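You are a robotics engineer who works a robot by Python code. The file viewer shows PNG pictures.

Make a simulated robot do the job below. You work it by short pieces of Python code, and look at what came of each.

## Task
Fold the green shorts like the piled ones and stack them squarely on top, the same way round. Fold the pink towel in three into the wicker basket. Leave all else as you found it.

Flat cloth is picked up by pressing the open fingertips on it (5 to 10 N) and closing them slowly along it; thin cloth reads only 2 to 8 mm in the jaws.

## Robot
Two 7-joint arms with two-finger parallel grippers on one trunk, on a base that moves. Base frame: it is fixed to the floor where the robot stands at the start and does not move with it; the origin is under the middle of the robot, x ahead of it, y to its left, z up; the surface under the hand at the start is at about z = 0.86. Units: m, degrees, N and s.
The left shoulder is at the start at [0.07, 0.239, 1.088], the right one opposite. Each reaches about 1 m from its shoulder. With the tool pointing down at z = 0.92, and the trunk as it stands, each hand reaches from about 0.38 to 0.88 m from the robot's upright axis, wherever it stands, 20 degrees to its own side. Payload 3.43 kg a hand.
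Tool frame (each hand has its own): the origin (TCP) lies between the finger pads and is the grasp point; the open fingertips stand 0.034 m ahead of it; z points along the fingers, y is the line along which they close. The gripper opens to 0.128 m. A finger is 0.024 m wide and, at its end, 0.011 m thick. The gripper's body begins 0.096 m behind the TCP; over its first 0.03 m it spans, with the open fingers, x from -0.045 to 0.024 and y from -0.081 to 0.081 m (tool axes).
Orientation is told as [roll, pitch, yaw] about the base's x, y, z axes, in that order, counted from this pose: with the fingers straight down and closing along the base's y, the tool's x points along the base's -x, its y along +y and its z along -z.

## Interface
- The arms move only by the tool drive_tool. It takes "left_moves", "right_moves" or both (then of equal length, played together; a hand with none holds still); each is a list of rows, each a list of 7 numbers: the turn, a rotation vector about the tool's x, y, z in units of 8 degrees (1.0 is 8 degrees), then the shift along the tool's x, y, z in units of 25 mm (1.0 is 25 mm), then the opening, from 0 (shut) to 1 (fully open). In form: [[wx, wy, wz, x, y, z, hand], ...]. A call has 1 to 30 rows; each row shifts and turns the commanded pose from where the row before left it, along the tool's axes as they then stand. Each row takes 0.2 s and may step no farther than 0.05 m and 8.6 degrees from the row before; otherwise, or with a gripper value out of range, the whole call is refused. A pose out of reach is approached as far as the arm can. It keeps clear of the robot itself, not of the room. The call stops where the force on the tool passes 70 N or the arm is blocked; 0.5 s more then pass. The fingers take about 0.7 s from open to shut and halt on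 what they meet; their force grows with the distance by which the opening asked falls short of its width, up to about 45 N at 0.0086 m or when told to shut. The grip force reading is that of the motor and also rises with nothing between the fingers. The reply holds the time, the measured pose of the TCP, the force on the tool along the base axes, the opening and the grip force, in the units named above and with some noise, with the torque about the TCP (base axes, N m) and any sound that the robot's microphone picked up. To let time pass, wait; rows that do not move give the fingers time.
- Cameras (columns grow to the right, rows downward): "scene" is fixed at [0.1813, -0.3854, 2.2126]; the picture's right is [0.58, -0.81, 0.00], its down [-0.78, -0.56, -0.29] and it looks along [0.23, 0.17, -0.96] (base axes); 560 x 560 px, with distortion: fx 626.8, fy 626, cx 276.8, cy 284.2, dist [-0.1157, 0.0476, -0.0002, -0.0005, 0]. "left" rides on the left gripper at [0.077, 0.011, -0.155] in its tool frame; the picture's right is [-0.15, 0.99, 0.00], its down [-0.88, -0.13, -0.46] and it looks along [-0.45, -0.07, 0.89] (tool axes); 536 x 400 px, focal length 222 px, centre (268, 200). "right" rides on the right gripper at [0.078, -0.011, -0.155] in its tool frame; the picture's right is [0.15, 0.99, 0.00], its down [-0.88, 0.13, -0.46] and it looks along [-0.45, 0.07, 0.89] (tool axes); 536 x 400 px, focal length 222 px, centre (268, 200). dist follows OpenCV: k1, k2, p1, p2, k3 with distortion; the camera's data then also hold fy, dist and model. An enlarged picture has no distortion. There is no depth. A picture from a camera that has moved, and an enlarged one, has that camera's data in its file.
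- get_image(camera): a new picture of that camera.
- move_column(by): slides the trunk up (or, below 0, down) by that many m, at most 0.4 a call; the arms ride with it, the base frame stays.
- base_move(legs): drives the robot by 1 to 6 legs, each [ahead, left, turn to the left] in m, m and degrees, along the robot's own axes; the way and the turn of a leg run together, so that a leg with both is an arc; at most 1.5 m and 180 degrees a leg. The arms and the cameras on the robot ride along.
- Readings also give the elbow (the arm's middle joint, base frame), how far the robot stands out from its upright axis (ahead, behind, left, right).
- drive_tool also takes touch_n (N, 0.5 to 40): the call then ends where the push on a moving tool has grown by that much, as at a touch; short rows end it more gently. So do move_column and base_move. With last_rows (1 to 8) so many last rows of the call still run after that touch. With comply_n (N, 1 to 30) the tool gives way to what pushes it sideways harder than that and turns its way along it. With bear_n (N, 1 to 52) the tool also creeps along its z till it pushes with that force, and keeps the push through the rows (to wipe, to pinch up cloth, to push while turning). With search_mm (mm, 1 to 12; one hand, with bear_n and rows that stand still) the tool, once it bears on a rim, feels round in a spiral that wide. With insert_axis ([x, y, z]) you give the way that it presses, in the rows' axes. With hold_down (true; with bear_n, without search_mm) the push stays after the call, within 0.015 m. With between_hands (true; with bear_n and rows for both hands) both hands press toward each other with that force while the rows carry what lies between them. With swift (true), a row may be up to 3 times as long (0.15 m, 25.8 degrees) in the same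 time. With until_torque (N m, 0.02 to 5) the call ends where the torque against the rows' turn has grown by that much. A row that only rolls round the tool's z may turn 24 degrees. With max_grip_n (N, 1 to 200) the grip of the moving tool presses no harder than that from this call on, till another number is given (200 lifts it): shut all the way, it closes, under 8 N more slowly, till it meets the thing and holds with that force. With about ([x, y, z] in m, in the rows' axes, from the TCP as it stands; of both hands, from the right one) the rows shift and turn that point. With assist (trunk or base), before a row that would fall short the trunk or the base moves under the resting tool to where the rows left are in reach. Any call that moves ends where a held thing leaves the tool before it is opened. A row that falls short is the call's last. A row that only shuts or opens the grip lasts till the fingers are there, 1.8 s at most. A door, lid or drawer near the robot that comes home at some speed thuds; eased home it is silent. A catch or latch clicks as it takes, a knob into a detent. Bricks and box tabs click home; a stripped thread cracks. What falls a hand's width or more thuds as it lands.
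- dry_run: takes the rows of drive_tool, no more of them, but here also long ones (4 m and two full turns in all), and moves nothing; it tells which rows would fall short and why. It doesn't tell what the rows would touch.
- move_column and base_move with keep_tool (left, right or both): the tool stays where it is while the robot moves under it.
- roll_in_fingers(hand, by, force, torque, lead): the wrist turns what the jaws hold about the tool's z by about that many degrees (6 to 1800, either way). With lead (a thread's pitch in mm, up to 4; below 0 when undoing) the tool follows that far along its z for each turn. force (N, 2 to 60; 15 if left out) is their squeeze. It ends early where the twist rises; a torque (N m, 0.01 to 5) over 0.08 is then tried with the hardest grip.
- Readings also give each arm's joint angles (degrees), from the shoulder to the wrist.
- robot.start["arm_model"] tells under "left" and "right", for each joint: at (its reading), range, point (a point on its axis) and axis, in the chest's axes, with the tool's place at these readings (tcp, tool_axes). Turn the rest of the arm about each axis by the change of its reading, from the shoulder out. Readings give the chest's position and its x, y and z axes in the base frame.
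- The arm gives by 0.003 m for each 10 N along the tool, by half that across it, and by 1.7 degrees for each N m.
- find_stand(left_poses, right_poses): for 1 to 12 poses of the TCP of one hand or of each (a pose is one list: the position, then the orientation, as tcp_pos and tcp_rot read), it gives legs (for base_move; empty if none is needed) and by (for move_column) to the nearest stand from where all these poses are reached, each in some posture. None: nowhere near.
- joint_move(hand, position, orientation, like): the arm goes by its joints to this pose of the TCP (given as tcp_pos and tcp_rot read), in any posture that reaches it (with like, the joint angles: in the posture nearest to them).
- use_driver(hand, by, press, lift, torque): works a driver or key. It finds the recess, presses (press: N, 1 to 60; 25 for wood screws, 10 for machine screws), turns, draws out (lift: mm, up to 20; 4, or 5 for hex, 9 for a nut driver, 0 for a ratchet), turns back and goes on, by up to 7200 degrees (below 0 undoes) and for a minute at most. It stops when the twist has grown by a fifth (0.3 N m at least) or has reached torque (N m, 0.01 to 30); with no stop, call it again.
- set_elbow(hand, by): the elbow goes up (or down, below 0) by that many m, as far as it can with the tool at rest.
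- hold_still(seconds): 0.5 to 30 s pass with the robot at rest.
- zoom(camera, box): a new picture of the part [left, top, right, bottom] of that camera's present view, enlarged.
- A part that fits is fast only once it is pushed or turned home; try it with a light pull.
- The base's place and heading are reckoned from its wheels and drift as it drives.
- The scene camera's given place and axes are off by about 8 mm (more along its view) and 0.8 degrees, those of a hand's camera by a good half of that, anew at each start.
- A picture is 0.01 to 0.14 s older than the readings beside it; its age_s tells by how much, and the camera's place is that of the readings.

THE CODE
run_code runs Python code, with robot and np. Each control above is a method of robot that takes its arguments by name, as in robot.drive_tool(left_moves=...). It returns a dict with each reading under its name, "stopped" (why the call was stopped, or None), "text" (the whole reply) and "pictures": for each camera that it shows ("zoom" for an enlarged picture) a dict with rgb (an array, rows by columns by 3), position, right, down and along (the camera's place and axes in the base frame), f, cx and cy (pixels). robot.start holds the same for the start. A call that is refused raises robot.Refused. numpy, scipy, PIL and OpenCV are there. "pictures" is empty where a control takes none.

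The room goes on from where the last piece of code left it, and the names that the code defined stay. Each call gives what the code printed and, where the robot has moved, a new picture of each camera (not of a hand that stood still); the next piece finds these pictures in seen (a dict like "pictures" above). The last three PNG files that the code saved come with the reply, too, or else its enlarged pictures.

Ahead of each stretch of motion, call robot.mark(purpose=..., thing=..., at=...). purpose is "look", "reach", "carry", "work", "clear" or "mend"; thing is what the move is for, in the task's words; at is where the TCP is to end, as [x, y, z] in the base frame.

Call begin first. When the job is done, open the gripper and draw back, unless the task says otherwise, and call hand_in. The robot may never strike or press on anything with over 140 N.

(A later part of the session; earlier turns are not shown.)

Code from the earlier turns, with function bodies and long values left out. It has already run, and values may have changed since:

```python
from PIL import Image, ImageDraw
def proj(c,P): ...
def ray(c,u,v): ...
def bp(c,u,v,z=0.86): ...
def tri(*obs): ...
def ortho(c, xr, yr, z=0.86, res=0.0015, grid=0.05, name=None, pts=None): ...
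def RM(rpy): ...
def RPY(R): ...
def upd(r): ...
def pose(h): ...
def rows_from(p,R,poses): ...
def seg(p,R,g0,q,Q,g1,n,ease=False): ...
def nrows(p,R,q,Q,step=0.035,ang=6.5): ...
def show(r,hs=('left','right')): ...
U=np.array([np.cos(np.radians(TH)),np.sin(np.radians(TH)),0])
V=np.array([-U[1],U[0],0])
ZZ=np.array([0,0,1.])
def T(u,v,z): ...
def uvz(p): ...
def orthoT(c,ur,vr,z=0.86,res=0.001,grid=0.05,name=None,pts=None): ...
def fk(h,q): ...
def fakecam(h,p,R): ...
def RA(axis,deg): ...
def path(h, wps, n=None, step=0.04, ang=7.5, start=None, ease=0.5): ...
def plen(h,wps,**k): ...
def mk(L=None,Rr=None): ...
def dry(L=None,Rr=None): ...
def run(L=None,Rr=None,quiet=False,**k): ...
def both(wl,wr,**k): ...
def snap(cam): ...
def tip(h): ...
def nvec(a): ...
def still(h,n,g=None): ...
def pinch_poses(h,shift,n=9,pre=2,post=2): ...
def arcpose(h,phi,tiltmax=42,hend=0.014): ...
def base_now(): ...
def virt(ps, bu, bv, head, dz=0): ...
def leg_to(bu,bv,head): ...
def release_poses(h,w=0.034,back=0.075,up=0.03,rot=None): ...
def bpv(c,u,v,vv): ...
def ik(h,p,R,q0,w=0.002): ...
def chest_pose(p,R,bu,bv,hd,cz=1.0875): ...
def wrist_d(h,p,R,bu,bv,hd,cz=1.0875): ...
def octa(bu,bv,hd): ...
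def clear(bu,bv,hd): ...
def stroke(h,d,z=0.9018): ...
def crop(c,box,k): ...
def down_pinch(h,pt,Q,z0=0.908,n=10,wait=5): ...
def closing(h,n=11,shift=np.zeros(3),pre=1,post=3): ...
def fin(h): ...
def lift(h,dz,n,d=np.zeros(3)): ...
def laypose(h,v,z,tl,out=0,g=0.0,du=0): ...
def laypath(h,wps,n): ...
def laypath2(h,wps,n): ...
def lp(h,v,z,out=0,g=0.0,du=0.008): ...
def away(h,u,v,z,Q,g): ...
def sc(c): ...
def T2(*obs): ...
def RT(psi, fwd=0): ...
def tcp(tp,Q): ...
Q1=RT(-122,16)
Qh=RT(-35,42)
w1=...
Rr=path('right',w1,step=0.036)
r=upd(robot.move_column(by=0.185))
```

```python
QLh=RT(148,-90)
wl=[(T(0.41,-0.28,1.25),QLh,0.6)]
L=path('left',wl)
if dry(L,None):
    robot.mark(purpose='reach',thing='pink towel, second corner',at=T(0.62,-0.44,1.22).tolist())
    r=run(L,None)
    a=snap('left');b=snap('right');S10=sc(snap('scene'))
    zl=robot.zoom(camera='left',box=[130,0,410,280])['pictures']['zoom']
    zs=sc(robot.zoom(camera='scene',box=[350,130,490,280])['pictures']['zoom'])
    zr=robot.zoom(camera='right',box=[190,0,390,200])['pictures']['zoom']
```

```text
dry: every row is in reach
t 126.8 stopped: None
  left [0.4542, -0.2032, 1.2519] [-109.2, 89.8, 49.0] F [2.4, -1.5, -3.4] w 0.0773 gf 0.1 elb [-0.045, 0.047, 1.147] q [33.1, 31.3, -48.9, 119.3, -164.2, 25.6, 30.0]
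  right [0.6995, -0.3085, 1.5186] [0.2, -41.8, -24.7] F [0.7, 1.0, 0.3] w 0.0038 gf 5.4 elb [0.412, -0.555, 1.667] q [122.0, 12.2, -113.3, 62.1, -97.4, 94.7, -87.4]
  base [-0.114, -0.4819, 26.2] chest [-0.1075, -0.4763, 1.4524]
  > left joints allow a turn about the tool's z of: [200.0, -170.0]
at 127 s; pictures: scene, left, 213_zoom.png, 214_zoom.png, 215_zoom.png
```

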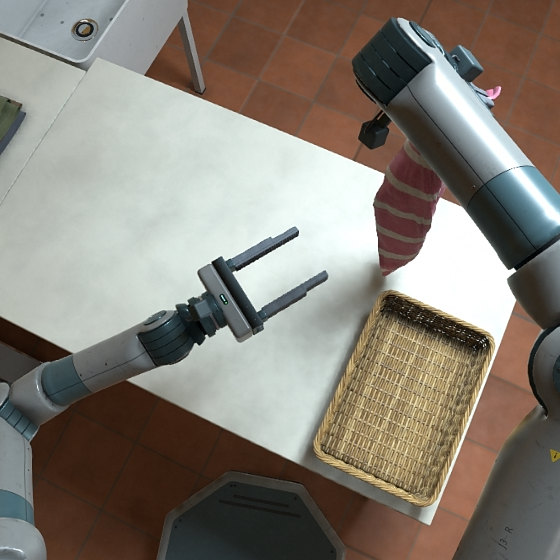

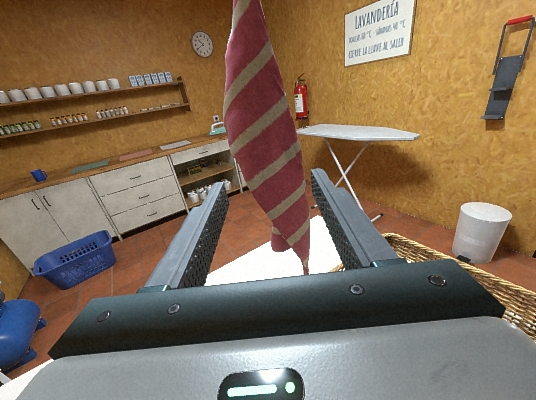

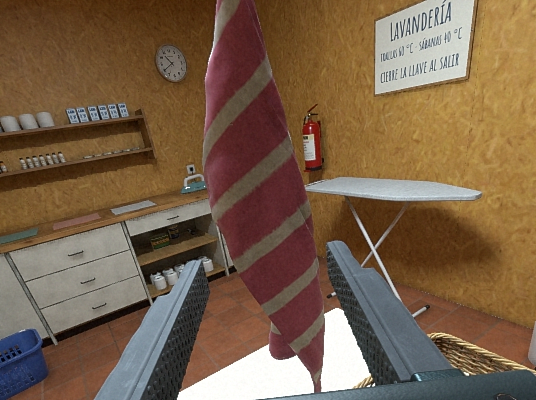

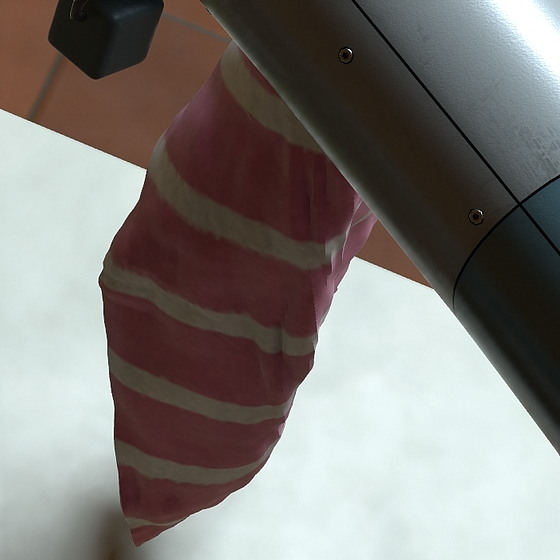

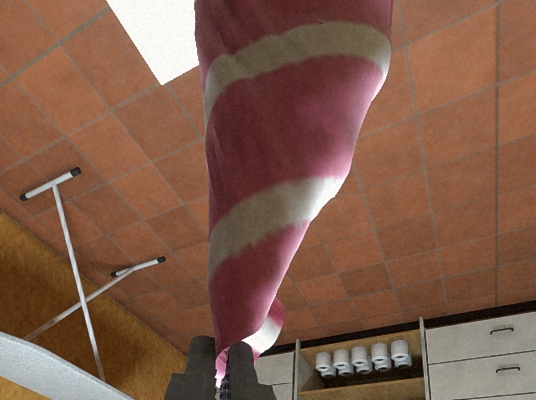

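```python
r=robot.get_image(camera='left');print(r['text'][:200])
zl=robot.zoom(camera='left',box=[130,0,410,280])['pictures']['zoom']
zs=sc(robot.zoom(camera='scene',box=[340,60,540,280])['pictures']['zoom'])
zr=robot.zoom(camera='right',box=[190,0,390,200])['pictures']['zoom']
def br(c,name,gam=0.6,k=2):
    im=np.clip((c['rgb']/255.)**gam*255,0,255).astype(np.uint8);I=Image.fromarray(im);I.resize((int(I.width*k),int(I.height*k)),Image.BICUBIC).save(name)
br(zl,'o1.png',0.7,1.6);br(zs,'o2.png',0.7,1.5)
crop(S10,(350,130,490,280),1)
```

```text
taken
at 128 s; pictures: o1.png, o2.png
```

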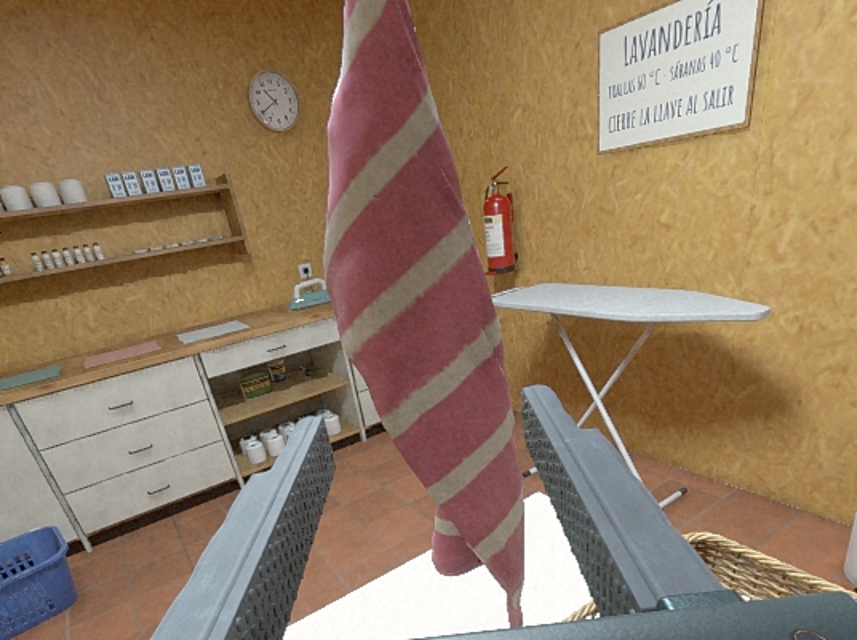

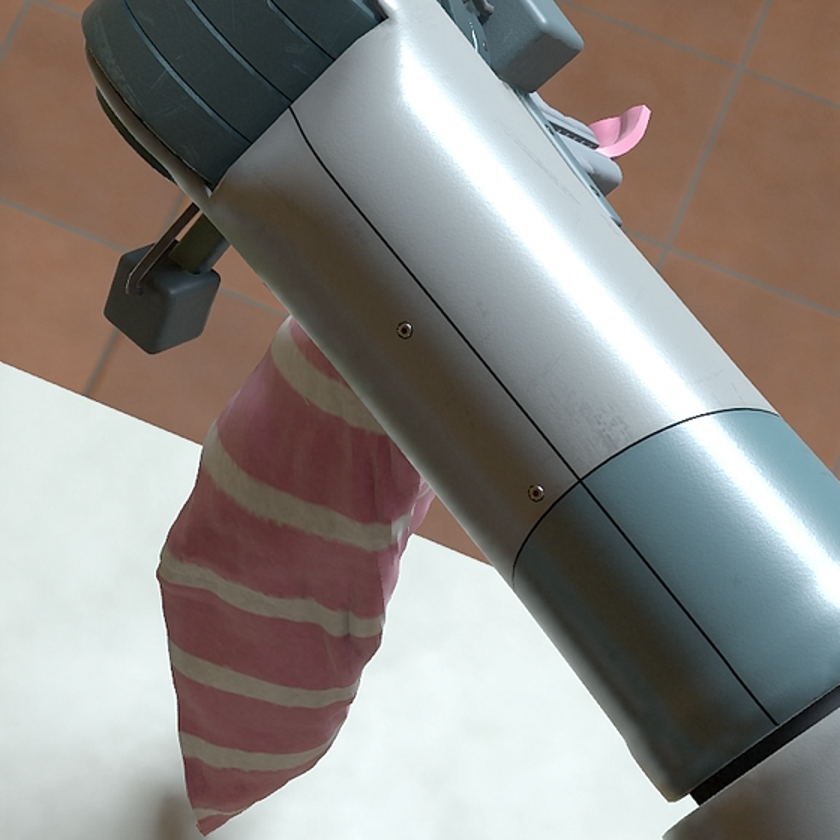

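```python
def spin(h,deg,n):
    p,R=pose(h);return [(p,R@RA(ZZ,deg*(0.5*i/n+0.5*(0.5-0.5*np.cos(np.pi*i/n)))),0.0) for i in range(1,n+1)]
robot.mark(purpose='work',thing='pink towel, turned to bring its second corner round',at=pose('right')[0].tolist())
Rr=spin('right',130,10);Rr+=[Rr[-1]]*3
if dry(None,Rr):
    r=run(None,Rr)
    zl=robot.zoom(camera='left',box=[130,0,410,280])['pictures']['zoom']
    zs=sc(robot.zoom(camera='scene',box=[340,60,540,280])['pictures']['zoom'])
    br(zl,'o1.png',0.7,1.6);br(zs,'o2.png',0.7,1.5)
```

```text
dry: every row is in reach
t 130.5 stopped: None
  left [0.4536, -0.2032, 1.2519] [-110.4, 89.8, 47.8] F [2.4, -1.1, -3.7] w 0.0773 gf 0.0 elb [-0.045, 0.047, 1.147] q [33.0, 31.4, -48.9, 119.4, -164.2, 25.7, 30.0]
  right [0.6992, -0.3079, 1.5189] [34.8, 25.4, -146.2] F [0.3, 1.4, 0.9] w 0.0038 gf 5.4 elb [0.422, -0.556, 1.651] q [119.2, 13.1, -106.9, 62.2, -103.0, 98.4, 41.7]
  base [-0.114, -0.4819, 26.2] chest [-0.1076, -0.4762, 1.4524]
  > right joints allow a turn about the tool's z of: [130.0, -210.0]
at 131 s; pictures: scene, right, o1.png, o2.png
```

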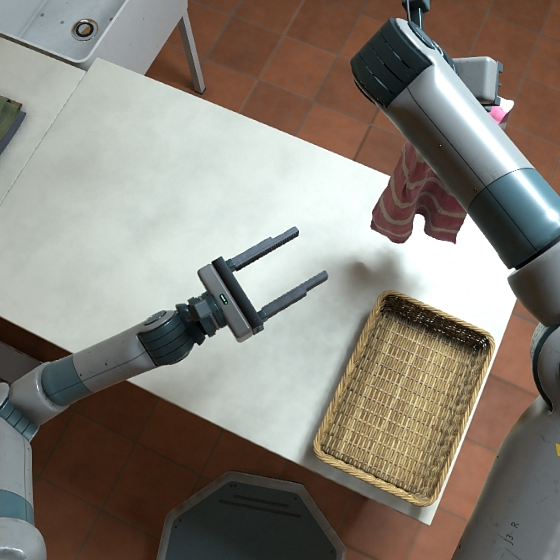

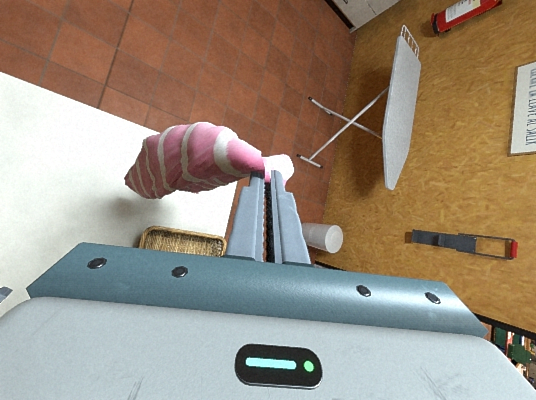

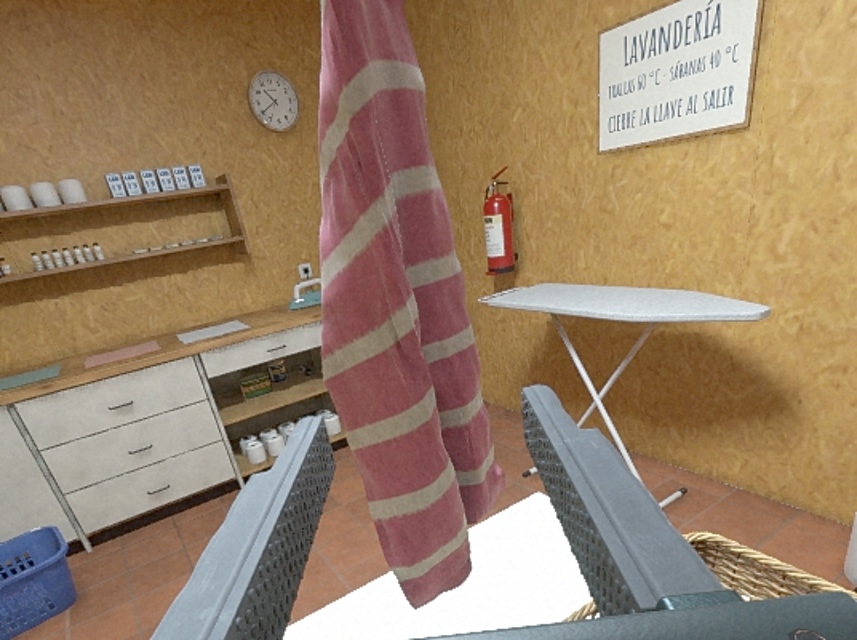

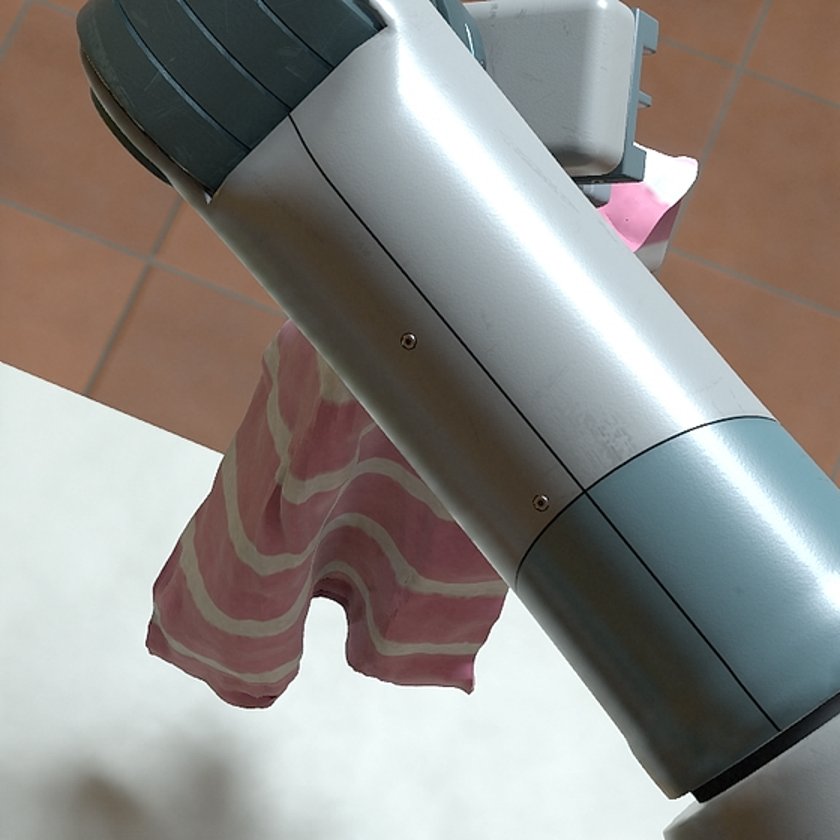

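```python
import time
ims=[]
for i in range(4):
    r_=robot.zoom(camera='left',box=[130,0,410,280]);zl=r_['pictures']['zoom'];ims.append(zl['rgb'][:,130:400]);print(r_.get('t'),r_['text'][:80])
    time.sleep(0.5)
zs=sc(robot.zoom(camera='scene',box=[340,60,540,280])['pictures']['zoom'])
br({'rgb':np.concatenate(ims,1)},'o1.png',0.7,1.3);br(zs,'o2.png',0.7,1.5)
zr=robot.zoom(camera='right',box=[100,80,320,240])['pictures']['zoom'];br(zr,'o3.png',1,1.5)
```

```text
None 1.43 times; it has an f, cx and cy of its own
None 1.43 times; it has an f, cx and cy of its own
None 1.43 times; it has an f, cx and cy of its own
None 1.43 times; it has an f, cx and cy of its own
at 137 s; pictures: o1.png, o2.png, o3.png
```

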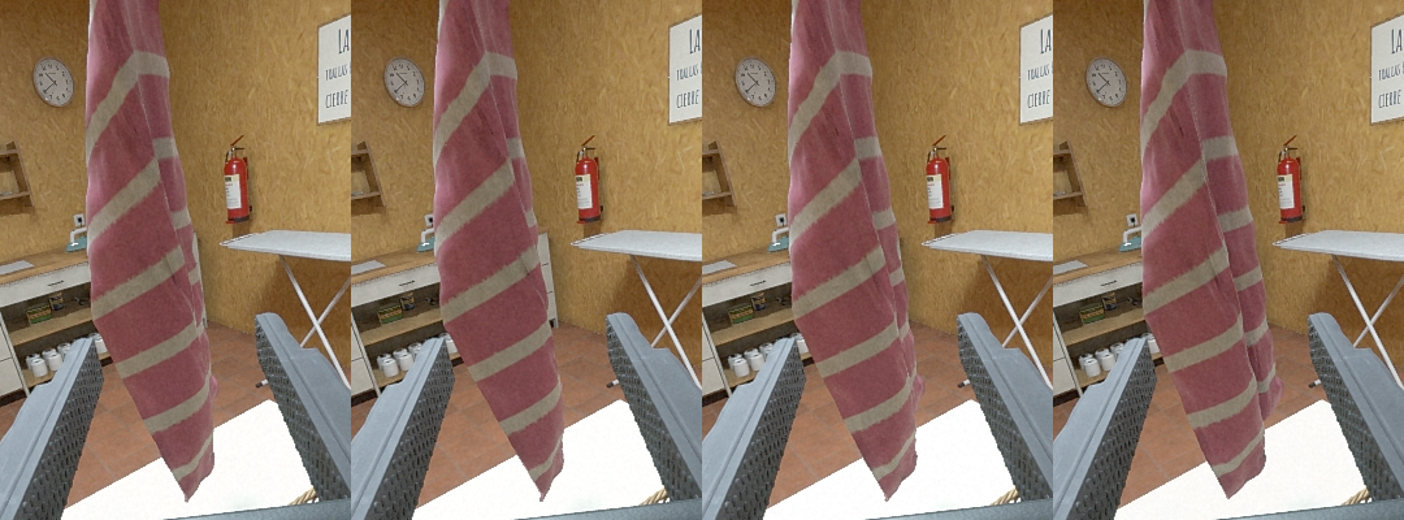

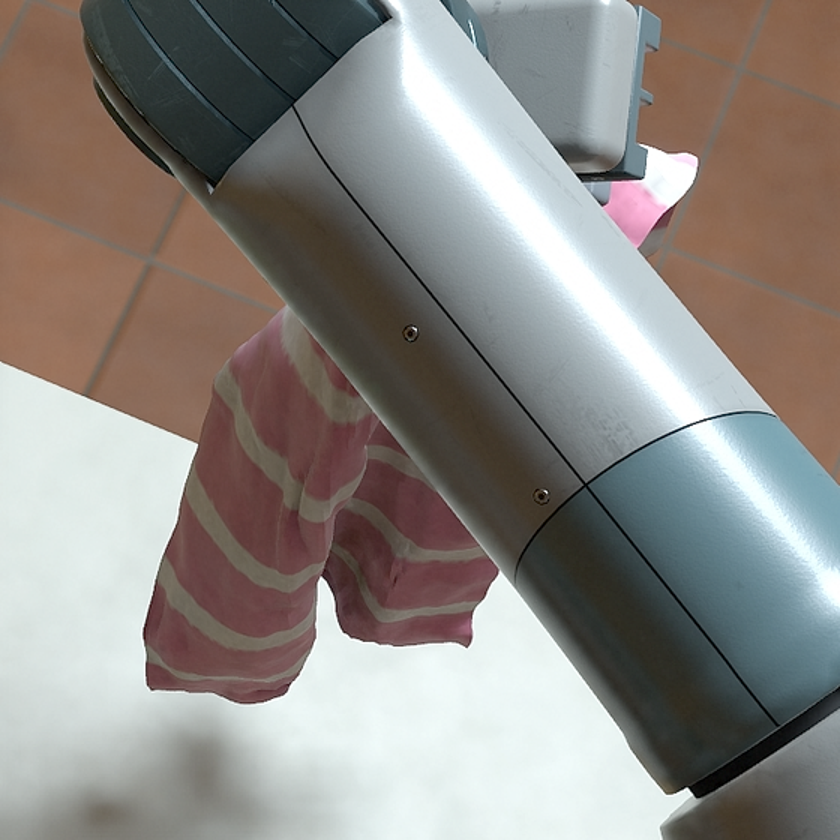

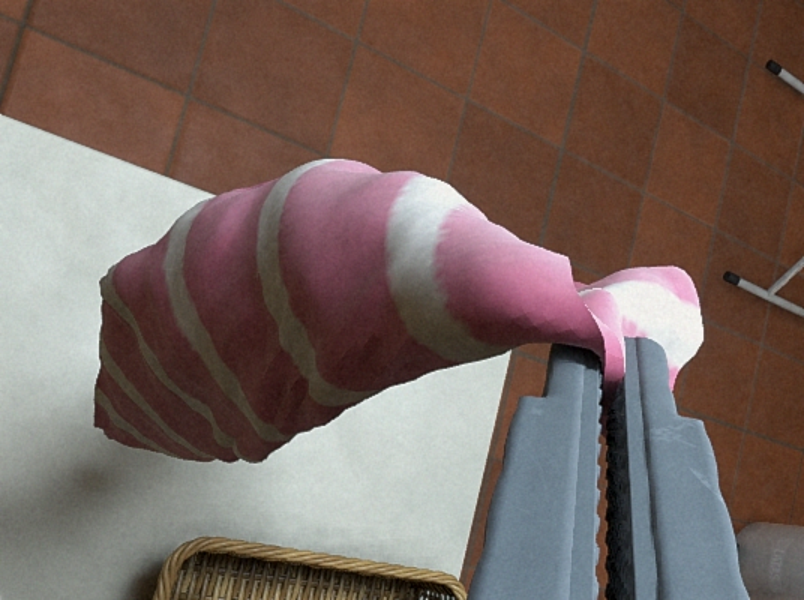

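```python
zl=robot.zoom(camera='left',box=[170,130,370,300])['pictures']['zoom']
zs=sc(robot.zoom(camera='scene',box=[350,170,480,300])['pictures']['zoom'])
br(zl,'o1.png',0.7,1);br(zs,'o2.png',0.7,1)
print(uvz(tip('right')),uvz(pose('right')[1][:,2]),uvz(pose('right')[1][:,0]))
```

```text
[ 0.65082823 -0.44211296  1.49367972] [ 0.54990899 -0.38389169 -0.74177306] [0.82904014 0.35875771 0.42893513]
at 139 s; pictures: o1.png, o2.png
```

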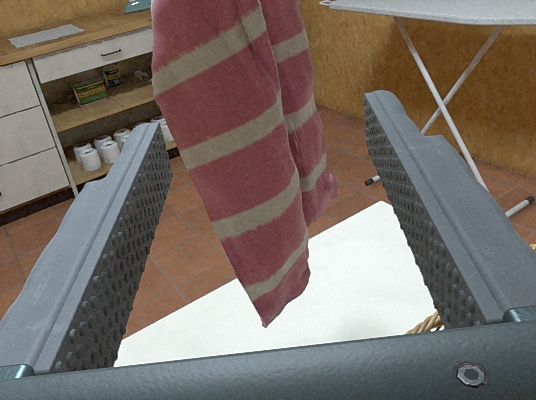

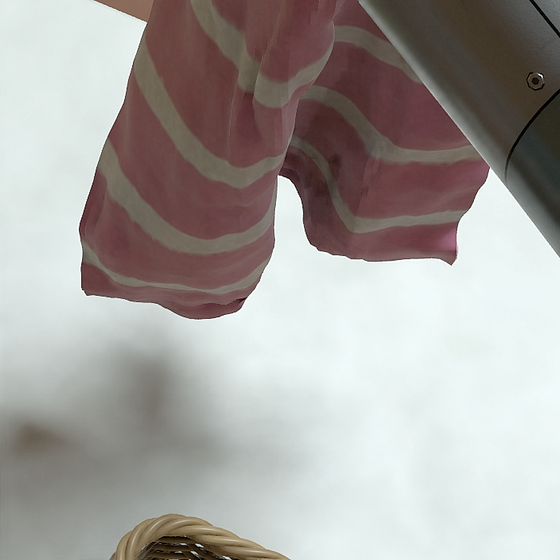

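```python
print('c3',T2((zl,266,326),(zs,85,294)),'c4',T2((zl,338,186),(zs,453,264)))
def aim(Qref,zdir):
    # least turn of Qref that points its z along zdir
    z=Qref[:,2];zdir=np.array(zdir)/np.linalg.norm(zdir);ax=np.cross(z,zdir);s=np.linalg.norm(ax)
    return Qref if s<1e-9 else RA(ax,np.degrees(np.arctan2(s,z@zdir)))@Qref
def dirv(az,tilt): return nvec(az)*np.sin(np.radians(tilt))-ZZ*np.cos(np.radians(tilt))
p,R=pose('right')
Qa=aim(R,dirv(20,42));Qb=aim(Qa,dirv(30,25));Qc=aim(Qb,dirv(50,10))
wr=[(tcp(T(0.64,-0.27,1.475),Qa),Qa,0),(tcp(T(0.60,-0.22,1.39),Qa),Qa,0),(tcp(T(0.46,-0.20,1.28),Qb),Qb,0),(tcp(T(0.30,-0.19,1.14),Qc),Qc,0)]
QLp=RT(180,0)
wl=[(T(0.36,-0.10,1.22),RT(165,-60),0.5),(T(0.30,0.10,1.10),RT(180,-15),0.4)]
L,Rr=both(wl,wr);print(len(L));dry(L,Rr)
```

```text
c3 ([0.6308, -0.3681, 0.9574], 0.0035) c4 ([0.6944, -0.522, 1.0258], 0.0013)
20
dry: every row is in reach
at 139 s; pictures: scene
```

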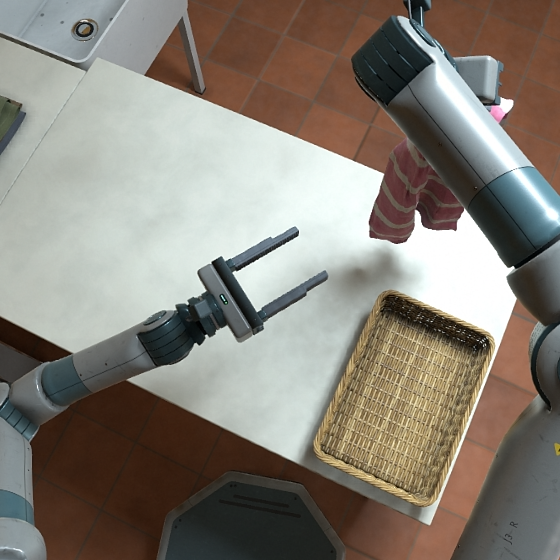

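```python
p,R=pose('right')
Qa=aim(R,dirv(10,40));Qb=aim(Qa,dirv(20,22));Qc=aim(Qb,dirv(20,5))
Qab=aim(R,dirv(-10,41))
wr=[(tcp(T(0.615,-0.33,1.48),Qab),Qab,0),(tcp(T(0.555,-0.21,1.43),Qa),Qa,0),(tcp(T(0.49,-0.205,1.368),Qa),Qa,0),(tcp(T(0.41,-0.23,1.318),Qb),Qb,0),(tcp(T(0.31,-0.262,1.24),Qb),Qb,0),(tcp(T(0.225,-0.29,1.14),Qc),Qc,0)]
Rr=path('right',wr,n=24)
Lw=path('left',[(T(0.36,-0.12,1.23),RT(160,-68),0.5),(T(0.40,0.06,1.20),RT(175,-25),0.4)],n=12)
L=Lw+[Lw[-1]]*12
print([round(float(np.linalg.norm((l[0]+l[1][:,2]*0.034-q[0]-q[1][:,2]*0.034)[:2])),2) for l,q in zip(L,Rr)])
if dry(L,Rr):
    robot.mark(purpose='work',thing='pink towel, laid out',at=wr[-1][0].tolist())
    r=run(L,Rr)
    zs=sc(robot.zoom(camera='scene',box=[170,170,410,410])['pictures']['zoom'])
```

```text
[0.26, 0.27, 0.28, 0.29, 0.28, 0.27, 0.26, 0.25, 0.25, 0.25, 0.26, 0.27, 0.27, 0.28, 0.29, 0.3, 0.31, 0.32, 0.34, 0.35, 0.36, 0.37, 0.39, 0.4]
dry: every row is in reach
t 144.8 stopped: None
  left [0.3819, 0.1313, 1.198] [0.3, 24.8, -174.2] F [0.7, -0.9, -0.6] w 0.0524 gf 0.1 elb [-0.04, 0.153, 1.308] q [57.9, 46.6, -46.0, 96.8, -117.6, 86.6, 16.4]
  right [0.2713, -0.2434, 1.1756] [0.3, 4.8, -142.8] F [0.0, 0.8, -0.4] w 0.0038 gf 5.8 elb [0.459, -0.517, 1.477] q [93.9, 10.7, -100.9, 119.3, -96.7, 80.2, 98.4]
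  base [-0.114, -0.4819, 26.2] chest [-0.1083, -0.4749, 1.4537]
  > left joints allow a turn about the tool's z of: [190.0, -180.0]
  > right joints allow a turn about the tool's z of: [70.0, -270.0]
at 145 s; pictures: scene, right, left, 238_zoom.png
```

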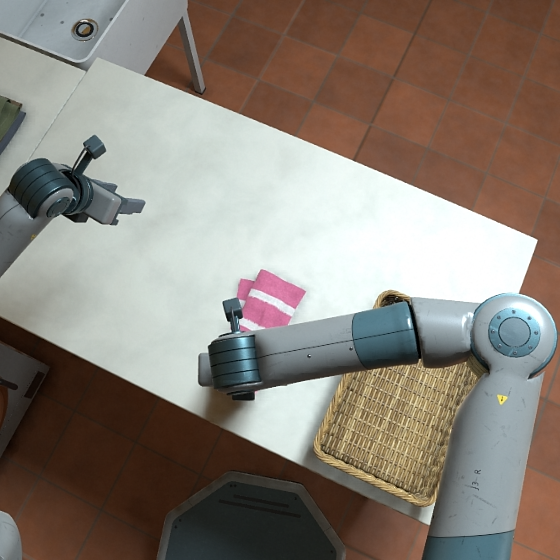

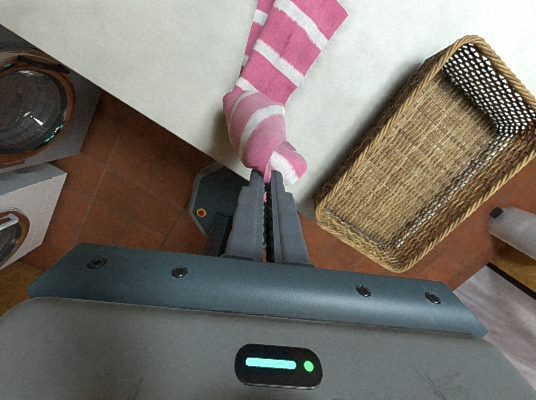

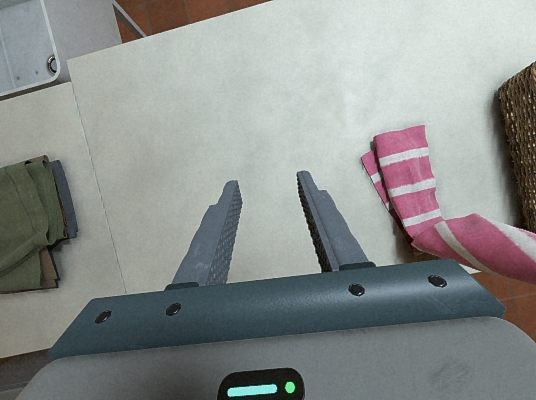

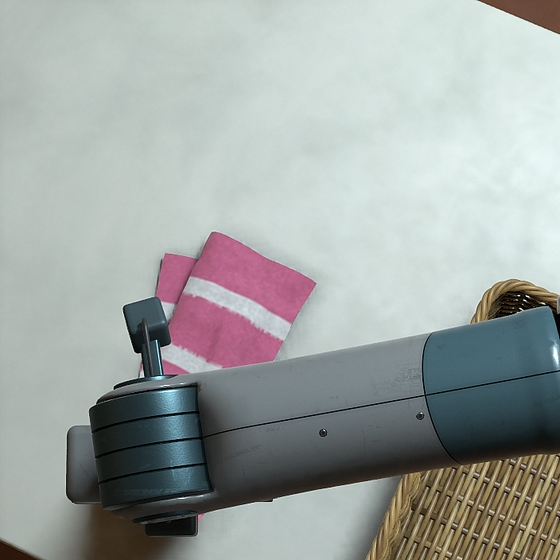

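```python
zs=sc(robot.zoom(camera='scene',box=[220,250,320,350])['pictures']['zoom'])
zl=robot.zoom(camera='left',box=[335,110,505,280])['pictures']['zoom']
zr=robot.zoom(camera='right',box=[190,0,380,200])['pictures']['zoom']
orthoT(zs,(0.32,0.56),(-0.34,-0.10),z=0.868,res=0.0003,grid=0.02,name='o1.png');br(zl,'o2.png',1,2);br(zr,'o3.png',1,2)
```

```text
at 146 s; pictures: o1.png, o2.png, o3.png
```

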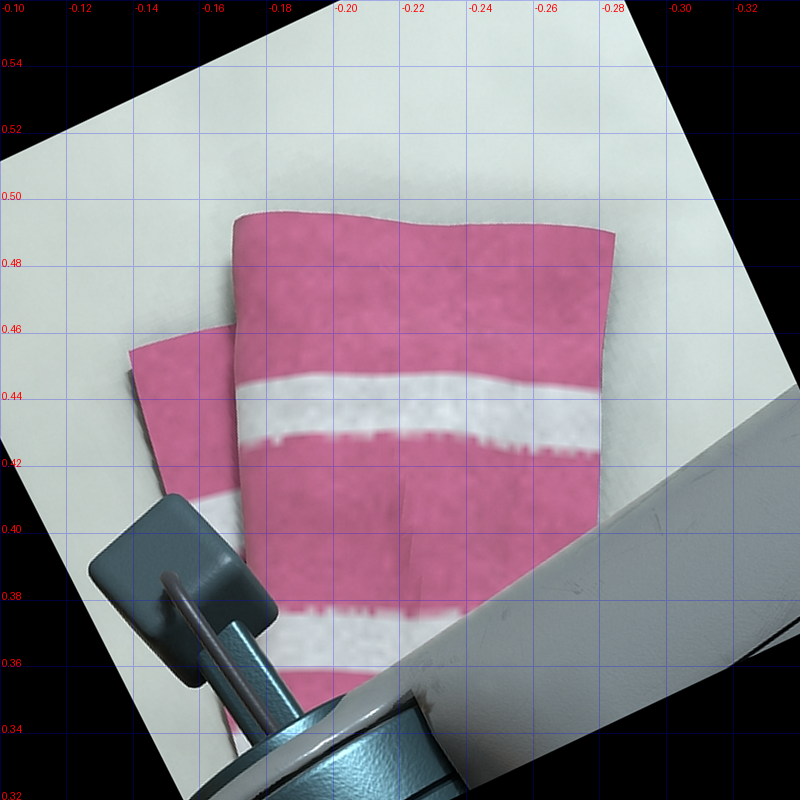

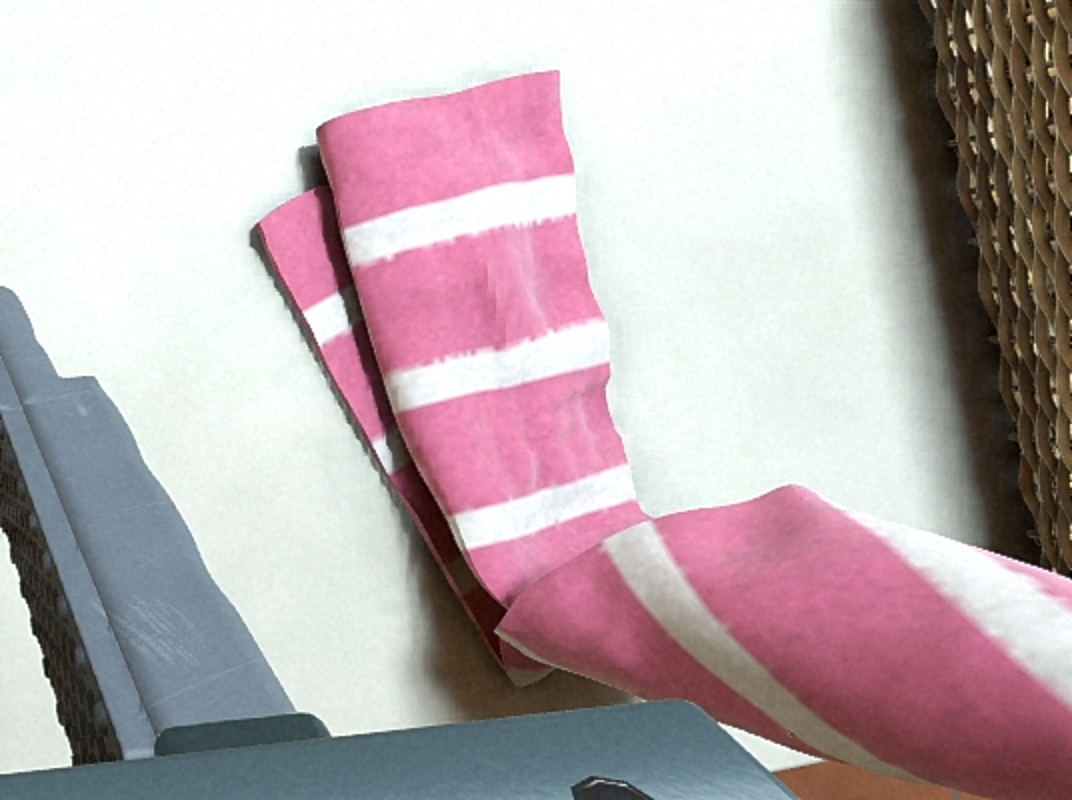

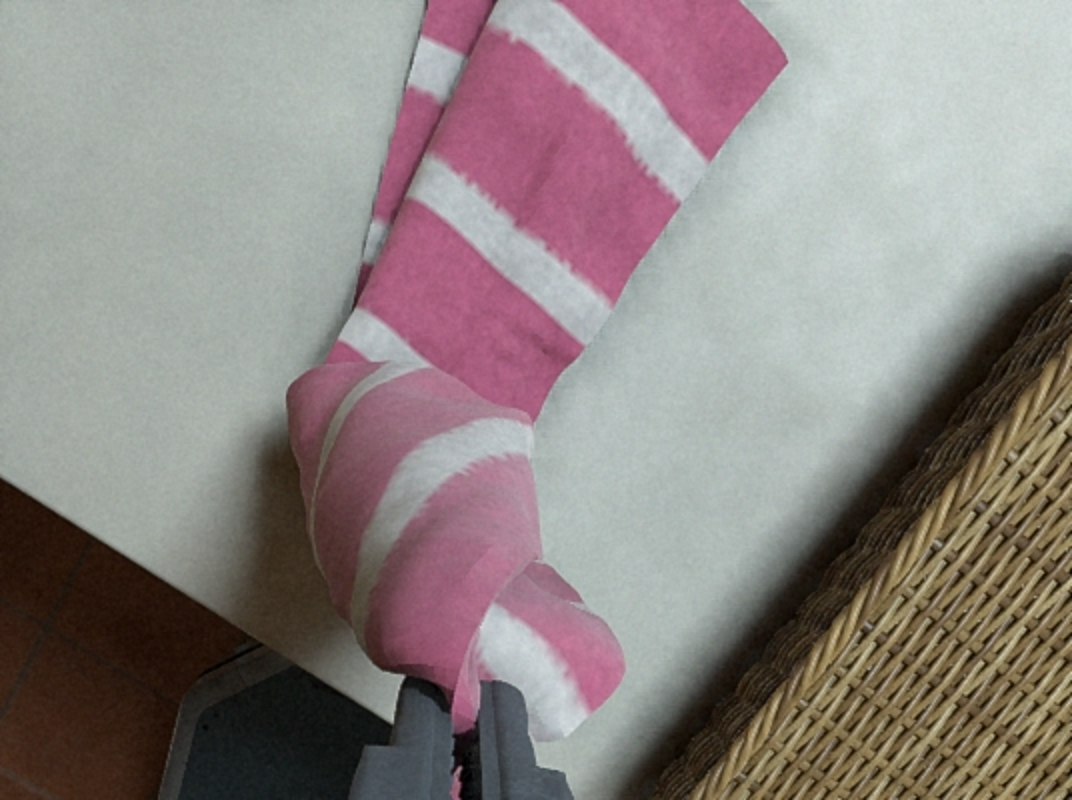

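```python
print('left cam corner',uvz(bp(zl,258/2,226/2,0.866)).round(4),'other',uvz(bp(zl,559/2,71/2,0.866)).round(4),uvz(bp(zr,788/2,62/2,0.866)).round(4))
cA=T(0.454,-0.139,0);lA=nvec(194);sA=nvec(-76)
W=0.040;gA=W/0.128
pA=cA+lA*0.014+sA*0.008
QA=RT(104,0)
p,R=pose('right')
wr=[(tcp(T(0.205,-0.30,1.02),R),R,0),(tcp(T(0.20,-0.33,0.915),R),R,0)]
wl=[(T(0.44,-0.06,1.06),RT(130,-8),0.35),(pA+[0,0,0.935],QA,gA)]
L,Rr=both(wl,wr)
if dry(L,Rr):
    robot.mark(purpose='reach',thing='pink towel, corner of its end',at=(pA+[0,0,0.897]).tolist())
    r=run(L,Rr)
    zz_=robot.zoom(camera='left',box=[170,80,380,260])['pictures']['zoom']
    P=[pA+lA*s*W/2+sA*t*0.012 for s in(-1,1) for t in(-1,1)]
    orthoT(zz_,(0.36,0.54),(-0.26,-0.08),z=0.865,res=0.0003,grid=0.02,name='o1.png',pts=[uvz(p) for p in P])
```

```text
left cam corner [ 0.4356 -0.14    0.866 ] other [ 0.475 -0.286  0.866] [ 0.4784 -0.284   0.866 ]
dry: every row is in reach
t 149.2 stopped: None
  left [0.4627, -0.0678, 0.9358] [0.0, 0.0, 114.5] F [0.0, -0.3, -0.1] w 0.0403 gf 0.0 elb [0.134, 0.001, 1.241] q [58.4, 15.1, -73.3, 60.9, -120.3, 81.4, -48.3]
  right [0.2539, -0.2891, 0.9488] [0.3, 4.9, -142.8] F [-0.1, 0.4, 0.0] w 0.0038 gf 5.7 elb [0.443, -0.532, 1.32] q [73.8, 11.1, -118.2, 113.2, -124.0, 70.7, 102.5]
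  base [-0.1139, -0.4819, 26.2] chest [-0.1074, -0.4761, 1.4529]
  > left joints allow a turn about the tool's z of: [120.0, -240.0]
  > right joints allow a turn about the tool's z of: [120.0, -290.0]
at 149 s; pictures: scene, right, left, o1.png
```

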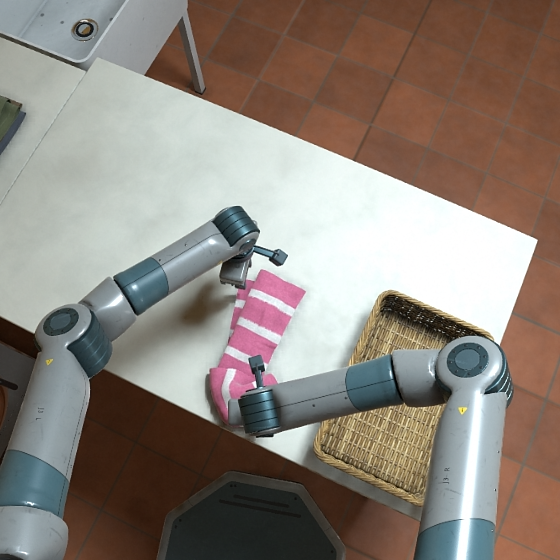

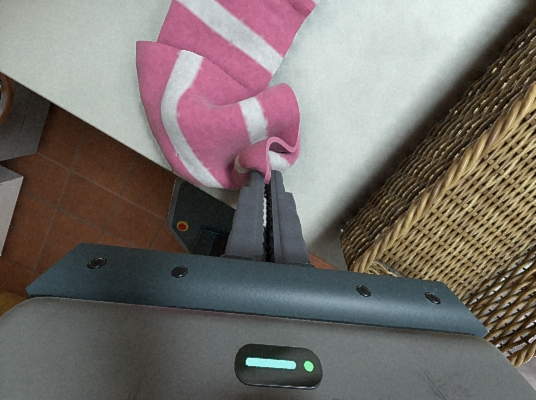

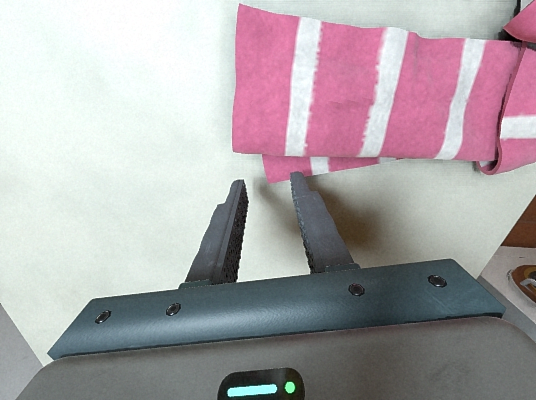

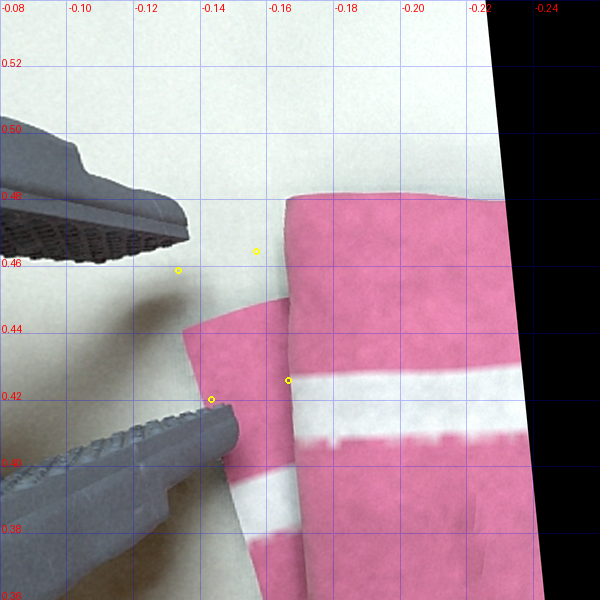

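```python
pA=T(0.4294,-0.1474,0)
p,R=pose('right')
Rr=[(p,R,0.2),(p,R,0.33),(p+ZZ*0.01,R,0.35),(p+ZZ*0.035,R,0.35),(p+ZZ*0.06+U*0.01,R,0.35)]
L=seg(*pose('left'),gA,pA+[0,0,0.904],QA,gA,4,ease=True);L+=[L[-1]]
r=run(L,Rr,quiet=True)
r=run(still('left',6),None,bear_n=6)
r=run(closing('left',n=6,shift=lA*0.015,pre=1,post=3),None,bear_n=6)
robot.zoom(camera='left',box=[190,110,350,240]);
```

```text
t 152.0 stopped: None
  left [0.4491, -0.0674, 0.8971] [0.2, 0.1, 114.5] F [-0.8, -0.2, 6.3] w 0.0405 gf 0.5 elb [0.125, -0.005, 1.223] q [55.8, 14.9, -74.3, 58.6, -121.2, 77.8, -49.4]
  right [0.2626, -0.2879, 1.0087] [0.3, 4.8, -142.8] F [0.2, 0.3, 0.2] w 0.0447 gf 0.1 elb [0.456, -0.535, 1.363] q [79.6, 12.4, -114.9, 118.0, -117.7, 73.1, 102.3]
  base [-0.114, -0.4819, 26.2] chest [-0.1083, -0.4768, 1.4527]
  > left joints allow a turn about the tool's z of: [120.0, -240.0]
t 154.2 stopped: None
  left [0.4363, -0.0736, 0.897] [-0.5, 0.3, 114.2] F [1.8, 0.8, 6.1] w 0.0038 gf 45.0 elb [0.112, 0.006, 1.219] q [54.8, 17.0, -74.7, 63.9, -122.1, 78.1, -46.6]
  right [0.263, -0.2878, 1.0087] [0.3, 4.8, -142.8] F [-0.3, 0.4, -0.1] w 0.0447 gf 0.0 elb [0.456, -0.535, 1.363] q [79.7, 12.4, -114.9, 118.0, -117.7, 73.1, 102.3]
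  base [-0.1139, -0.4818, 26.2] chest [-0.1079, -0.4766, 1.4527]
  > left joints allow a turn about the tool's z of: [130.0, -240.0]
at 154 s; pictures: scene, right, left, 250_zoom.png
```

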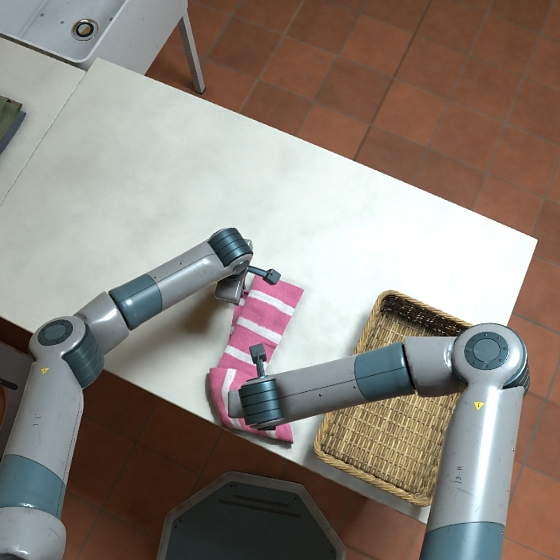

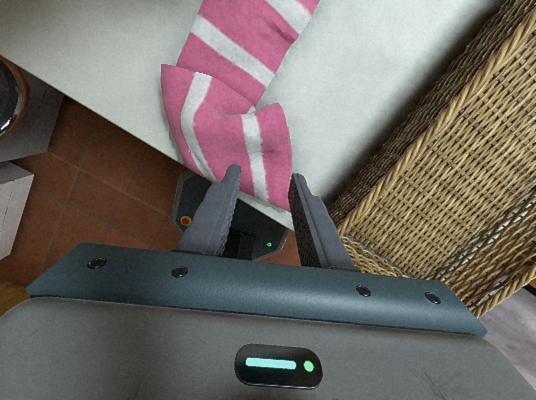

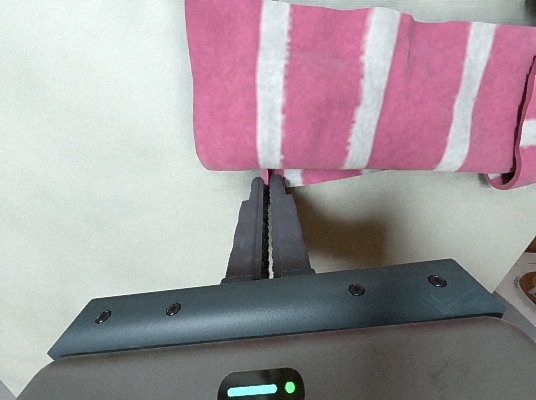

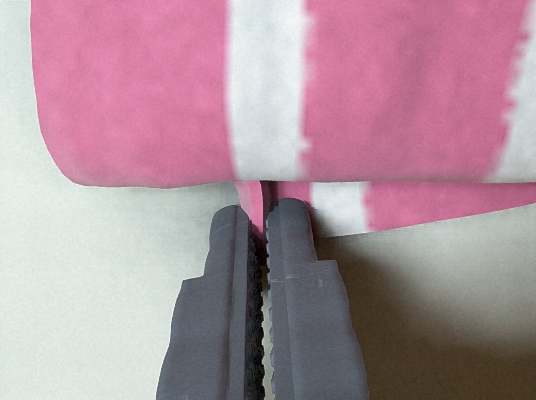

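```python
cB=T(0.4775,-0.284,0);lB=nvec(175);sB=nvec(85)
WB=0.044;gB=WB/0.128
pB=cB+lB*0.016+sB*0.014
QB=RT(-95,-10)
QA2=RT(100,-30)
tA=tip('left')+ZZ*0.012+V*0.004
wr=[(T(0.36,-0.37,1.03),RT(-120,-8),gB),(tcp(pB+[0,0,0.90],QB)-V*0.004,QB,gB)]
Rr=path('right',wr,n=12)
Lw=path('left',[(tcp(tA,QA2),QA2,0)],n=7);L=Lw+[Lw[-1]]*5
camd=[np.linalg.norm(fakecam('left',*l[:2])['position']-fakecam('right',*q[:2])['position']) for l,q in zip(L,Rr)];print(np.round(camd,3))
if dry(L,Rr):
    robot.mark(purpose='reach',thing='pink towel, other corner of its end',at=tcp(pB+[0,0,0.864],QB).tolist())
    r=run(L,Rr)
    zz_=robot.zoom(camera='right',box=[170,80,380,260])['pictures']['zoom']
    P=[pB+lB*s*WB/2+sB*t*0.012 for s in(-1,1) for t in(-1,1)]
    orthoT(zz_,(0.38,0.56),(-0.34,-0.16),z=0.865,res=0.0003,grid=0.02,name='o1.png',pts=[uvz(p) for p in P])
```

```text
[0.2   0.194 0.192 0.196 0.205 0.216 0.224 0.21  0.189 0.165 0.141 0.121]
dry: every row is in reach
t 157.3 stopped: None
  left [0.4289, -0.0542, 0.9018] [0.4, 29.8, 110.6] F [-0.6, -2.0, -0.7] w 0.0036 gf 45.7 elb [0.059, 0.037, 1.199] q [48.5, 23.8, -60.5, 57.9, -97.3, 68.8, -76.5]
  right [0.5049, -0.1899, 0.9338] [0.2, 10.0, -84.7] F [-0.4, 0.2, -0.1] w 0.0447 gf 0.1 elb [0.444, -0.52, 1.338] q [76.1, 9.9, -114.5, 64.9, -90.1, 50.1, -11.5]
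  base [-0.114, -0.4819, 26.2] chest [-0.1072, -0.4762, 1.4538]
  > left joints allow a turn about the tool's z of: [90.0, -250.0]
  > right joints allow a turn about the tool's z of: [190.0, -150.0]
at 157 s; pictures: scene, right, left, o1.png
```

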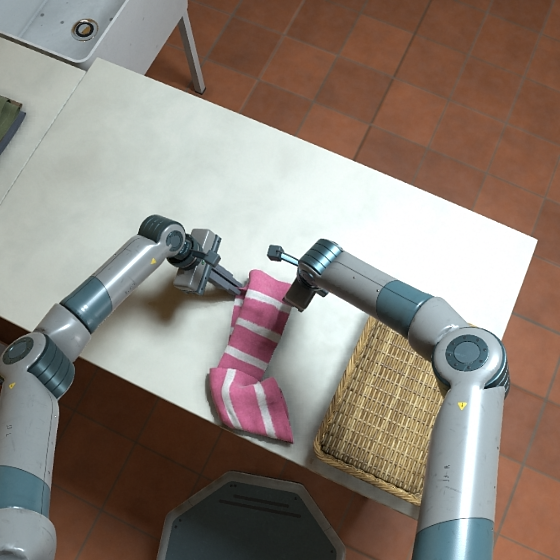

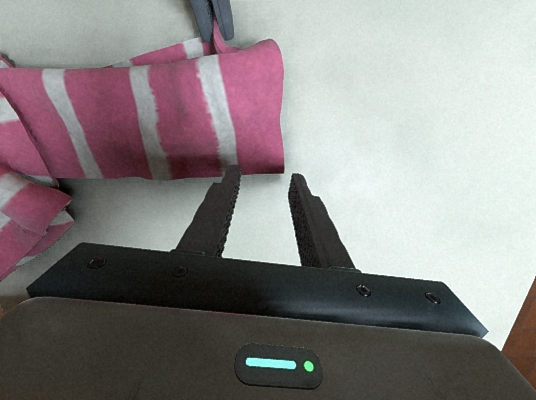

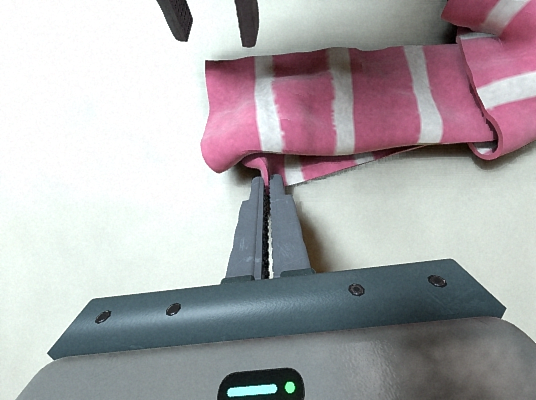

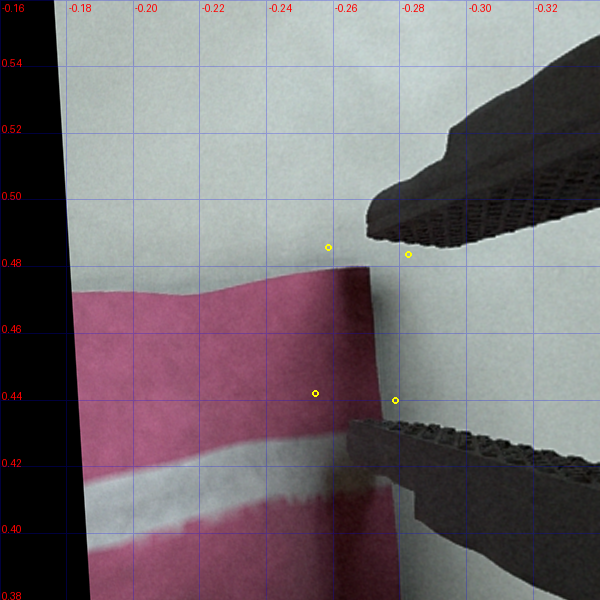

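```python
lB=nvec(183);sB=nvec(93);cB=T(0.480,-0.273,0)
pB=cB+lB*0.016+sB*0.008
QB=RT(-87,-8)
Rr=seg(*pose('right'),gB,tcp(pB+[0,0,0.872],QB),QB,gB,4,ease=True)
r=run(None,Rr,quiet=True)
r=run(None,still('right',6),bear_n=6)
z_a=robot.zoom(camera='right',box=[190,90,350,220])['pictures']['zoom']
z_b=robot.zoom(camera='left',box=[150,20,330,160])['pictures']['zoom']
```

```text
t 160.4 stopped: None
  left [0.4287, -0.0541, 0.9017] [0.4, 29.8, 110.6] F [-0.6, -1.9, -1.2] w 0.0036 gf 45.1 elb [0.059, 0.036, 1.199] q [48.5, 23.7, -60.5, 57.6, -97.2, 68.8, -76.6]
  right [0.5052, -0.1805, 0.8971] [-0.2, 7.9, -76.4] F [-0.5, -1.1, 6.1] w 0.0419 gf 0.1 elb [0.421, -0.492, 1.306] q [71.5, 5.1, -113.1, 53.4, -86.9, 52.3, -27.3]
  base [-0.114, -0.4819, 26.2] chest [-0.108, -0.476, 1.4539]
  > right joints allow a turn about the tool's z of: [200.0, -140.0]
at 160 s; pictures: scene, right, 258_zoom.png, 259_zoom.png
```

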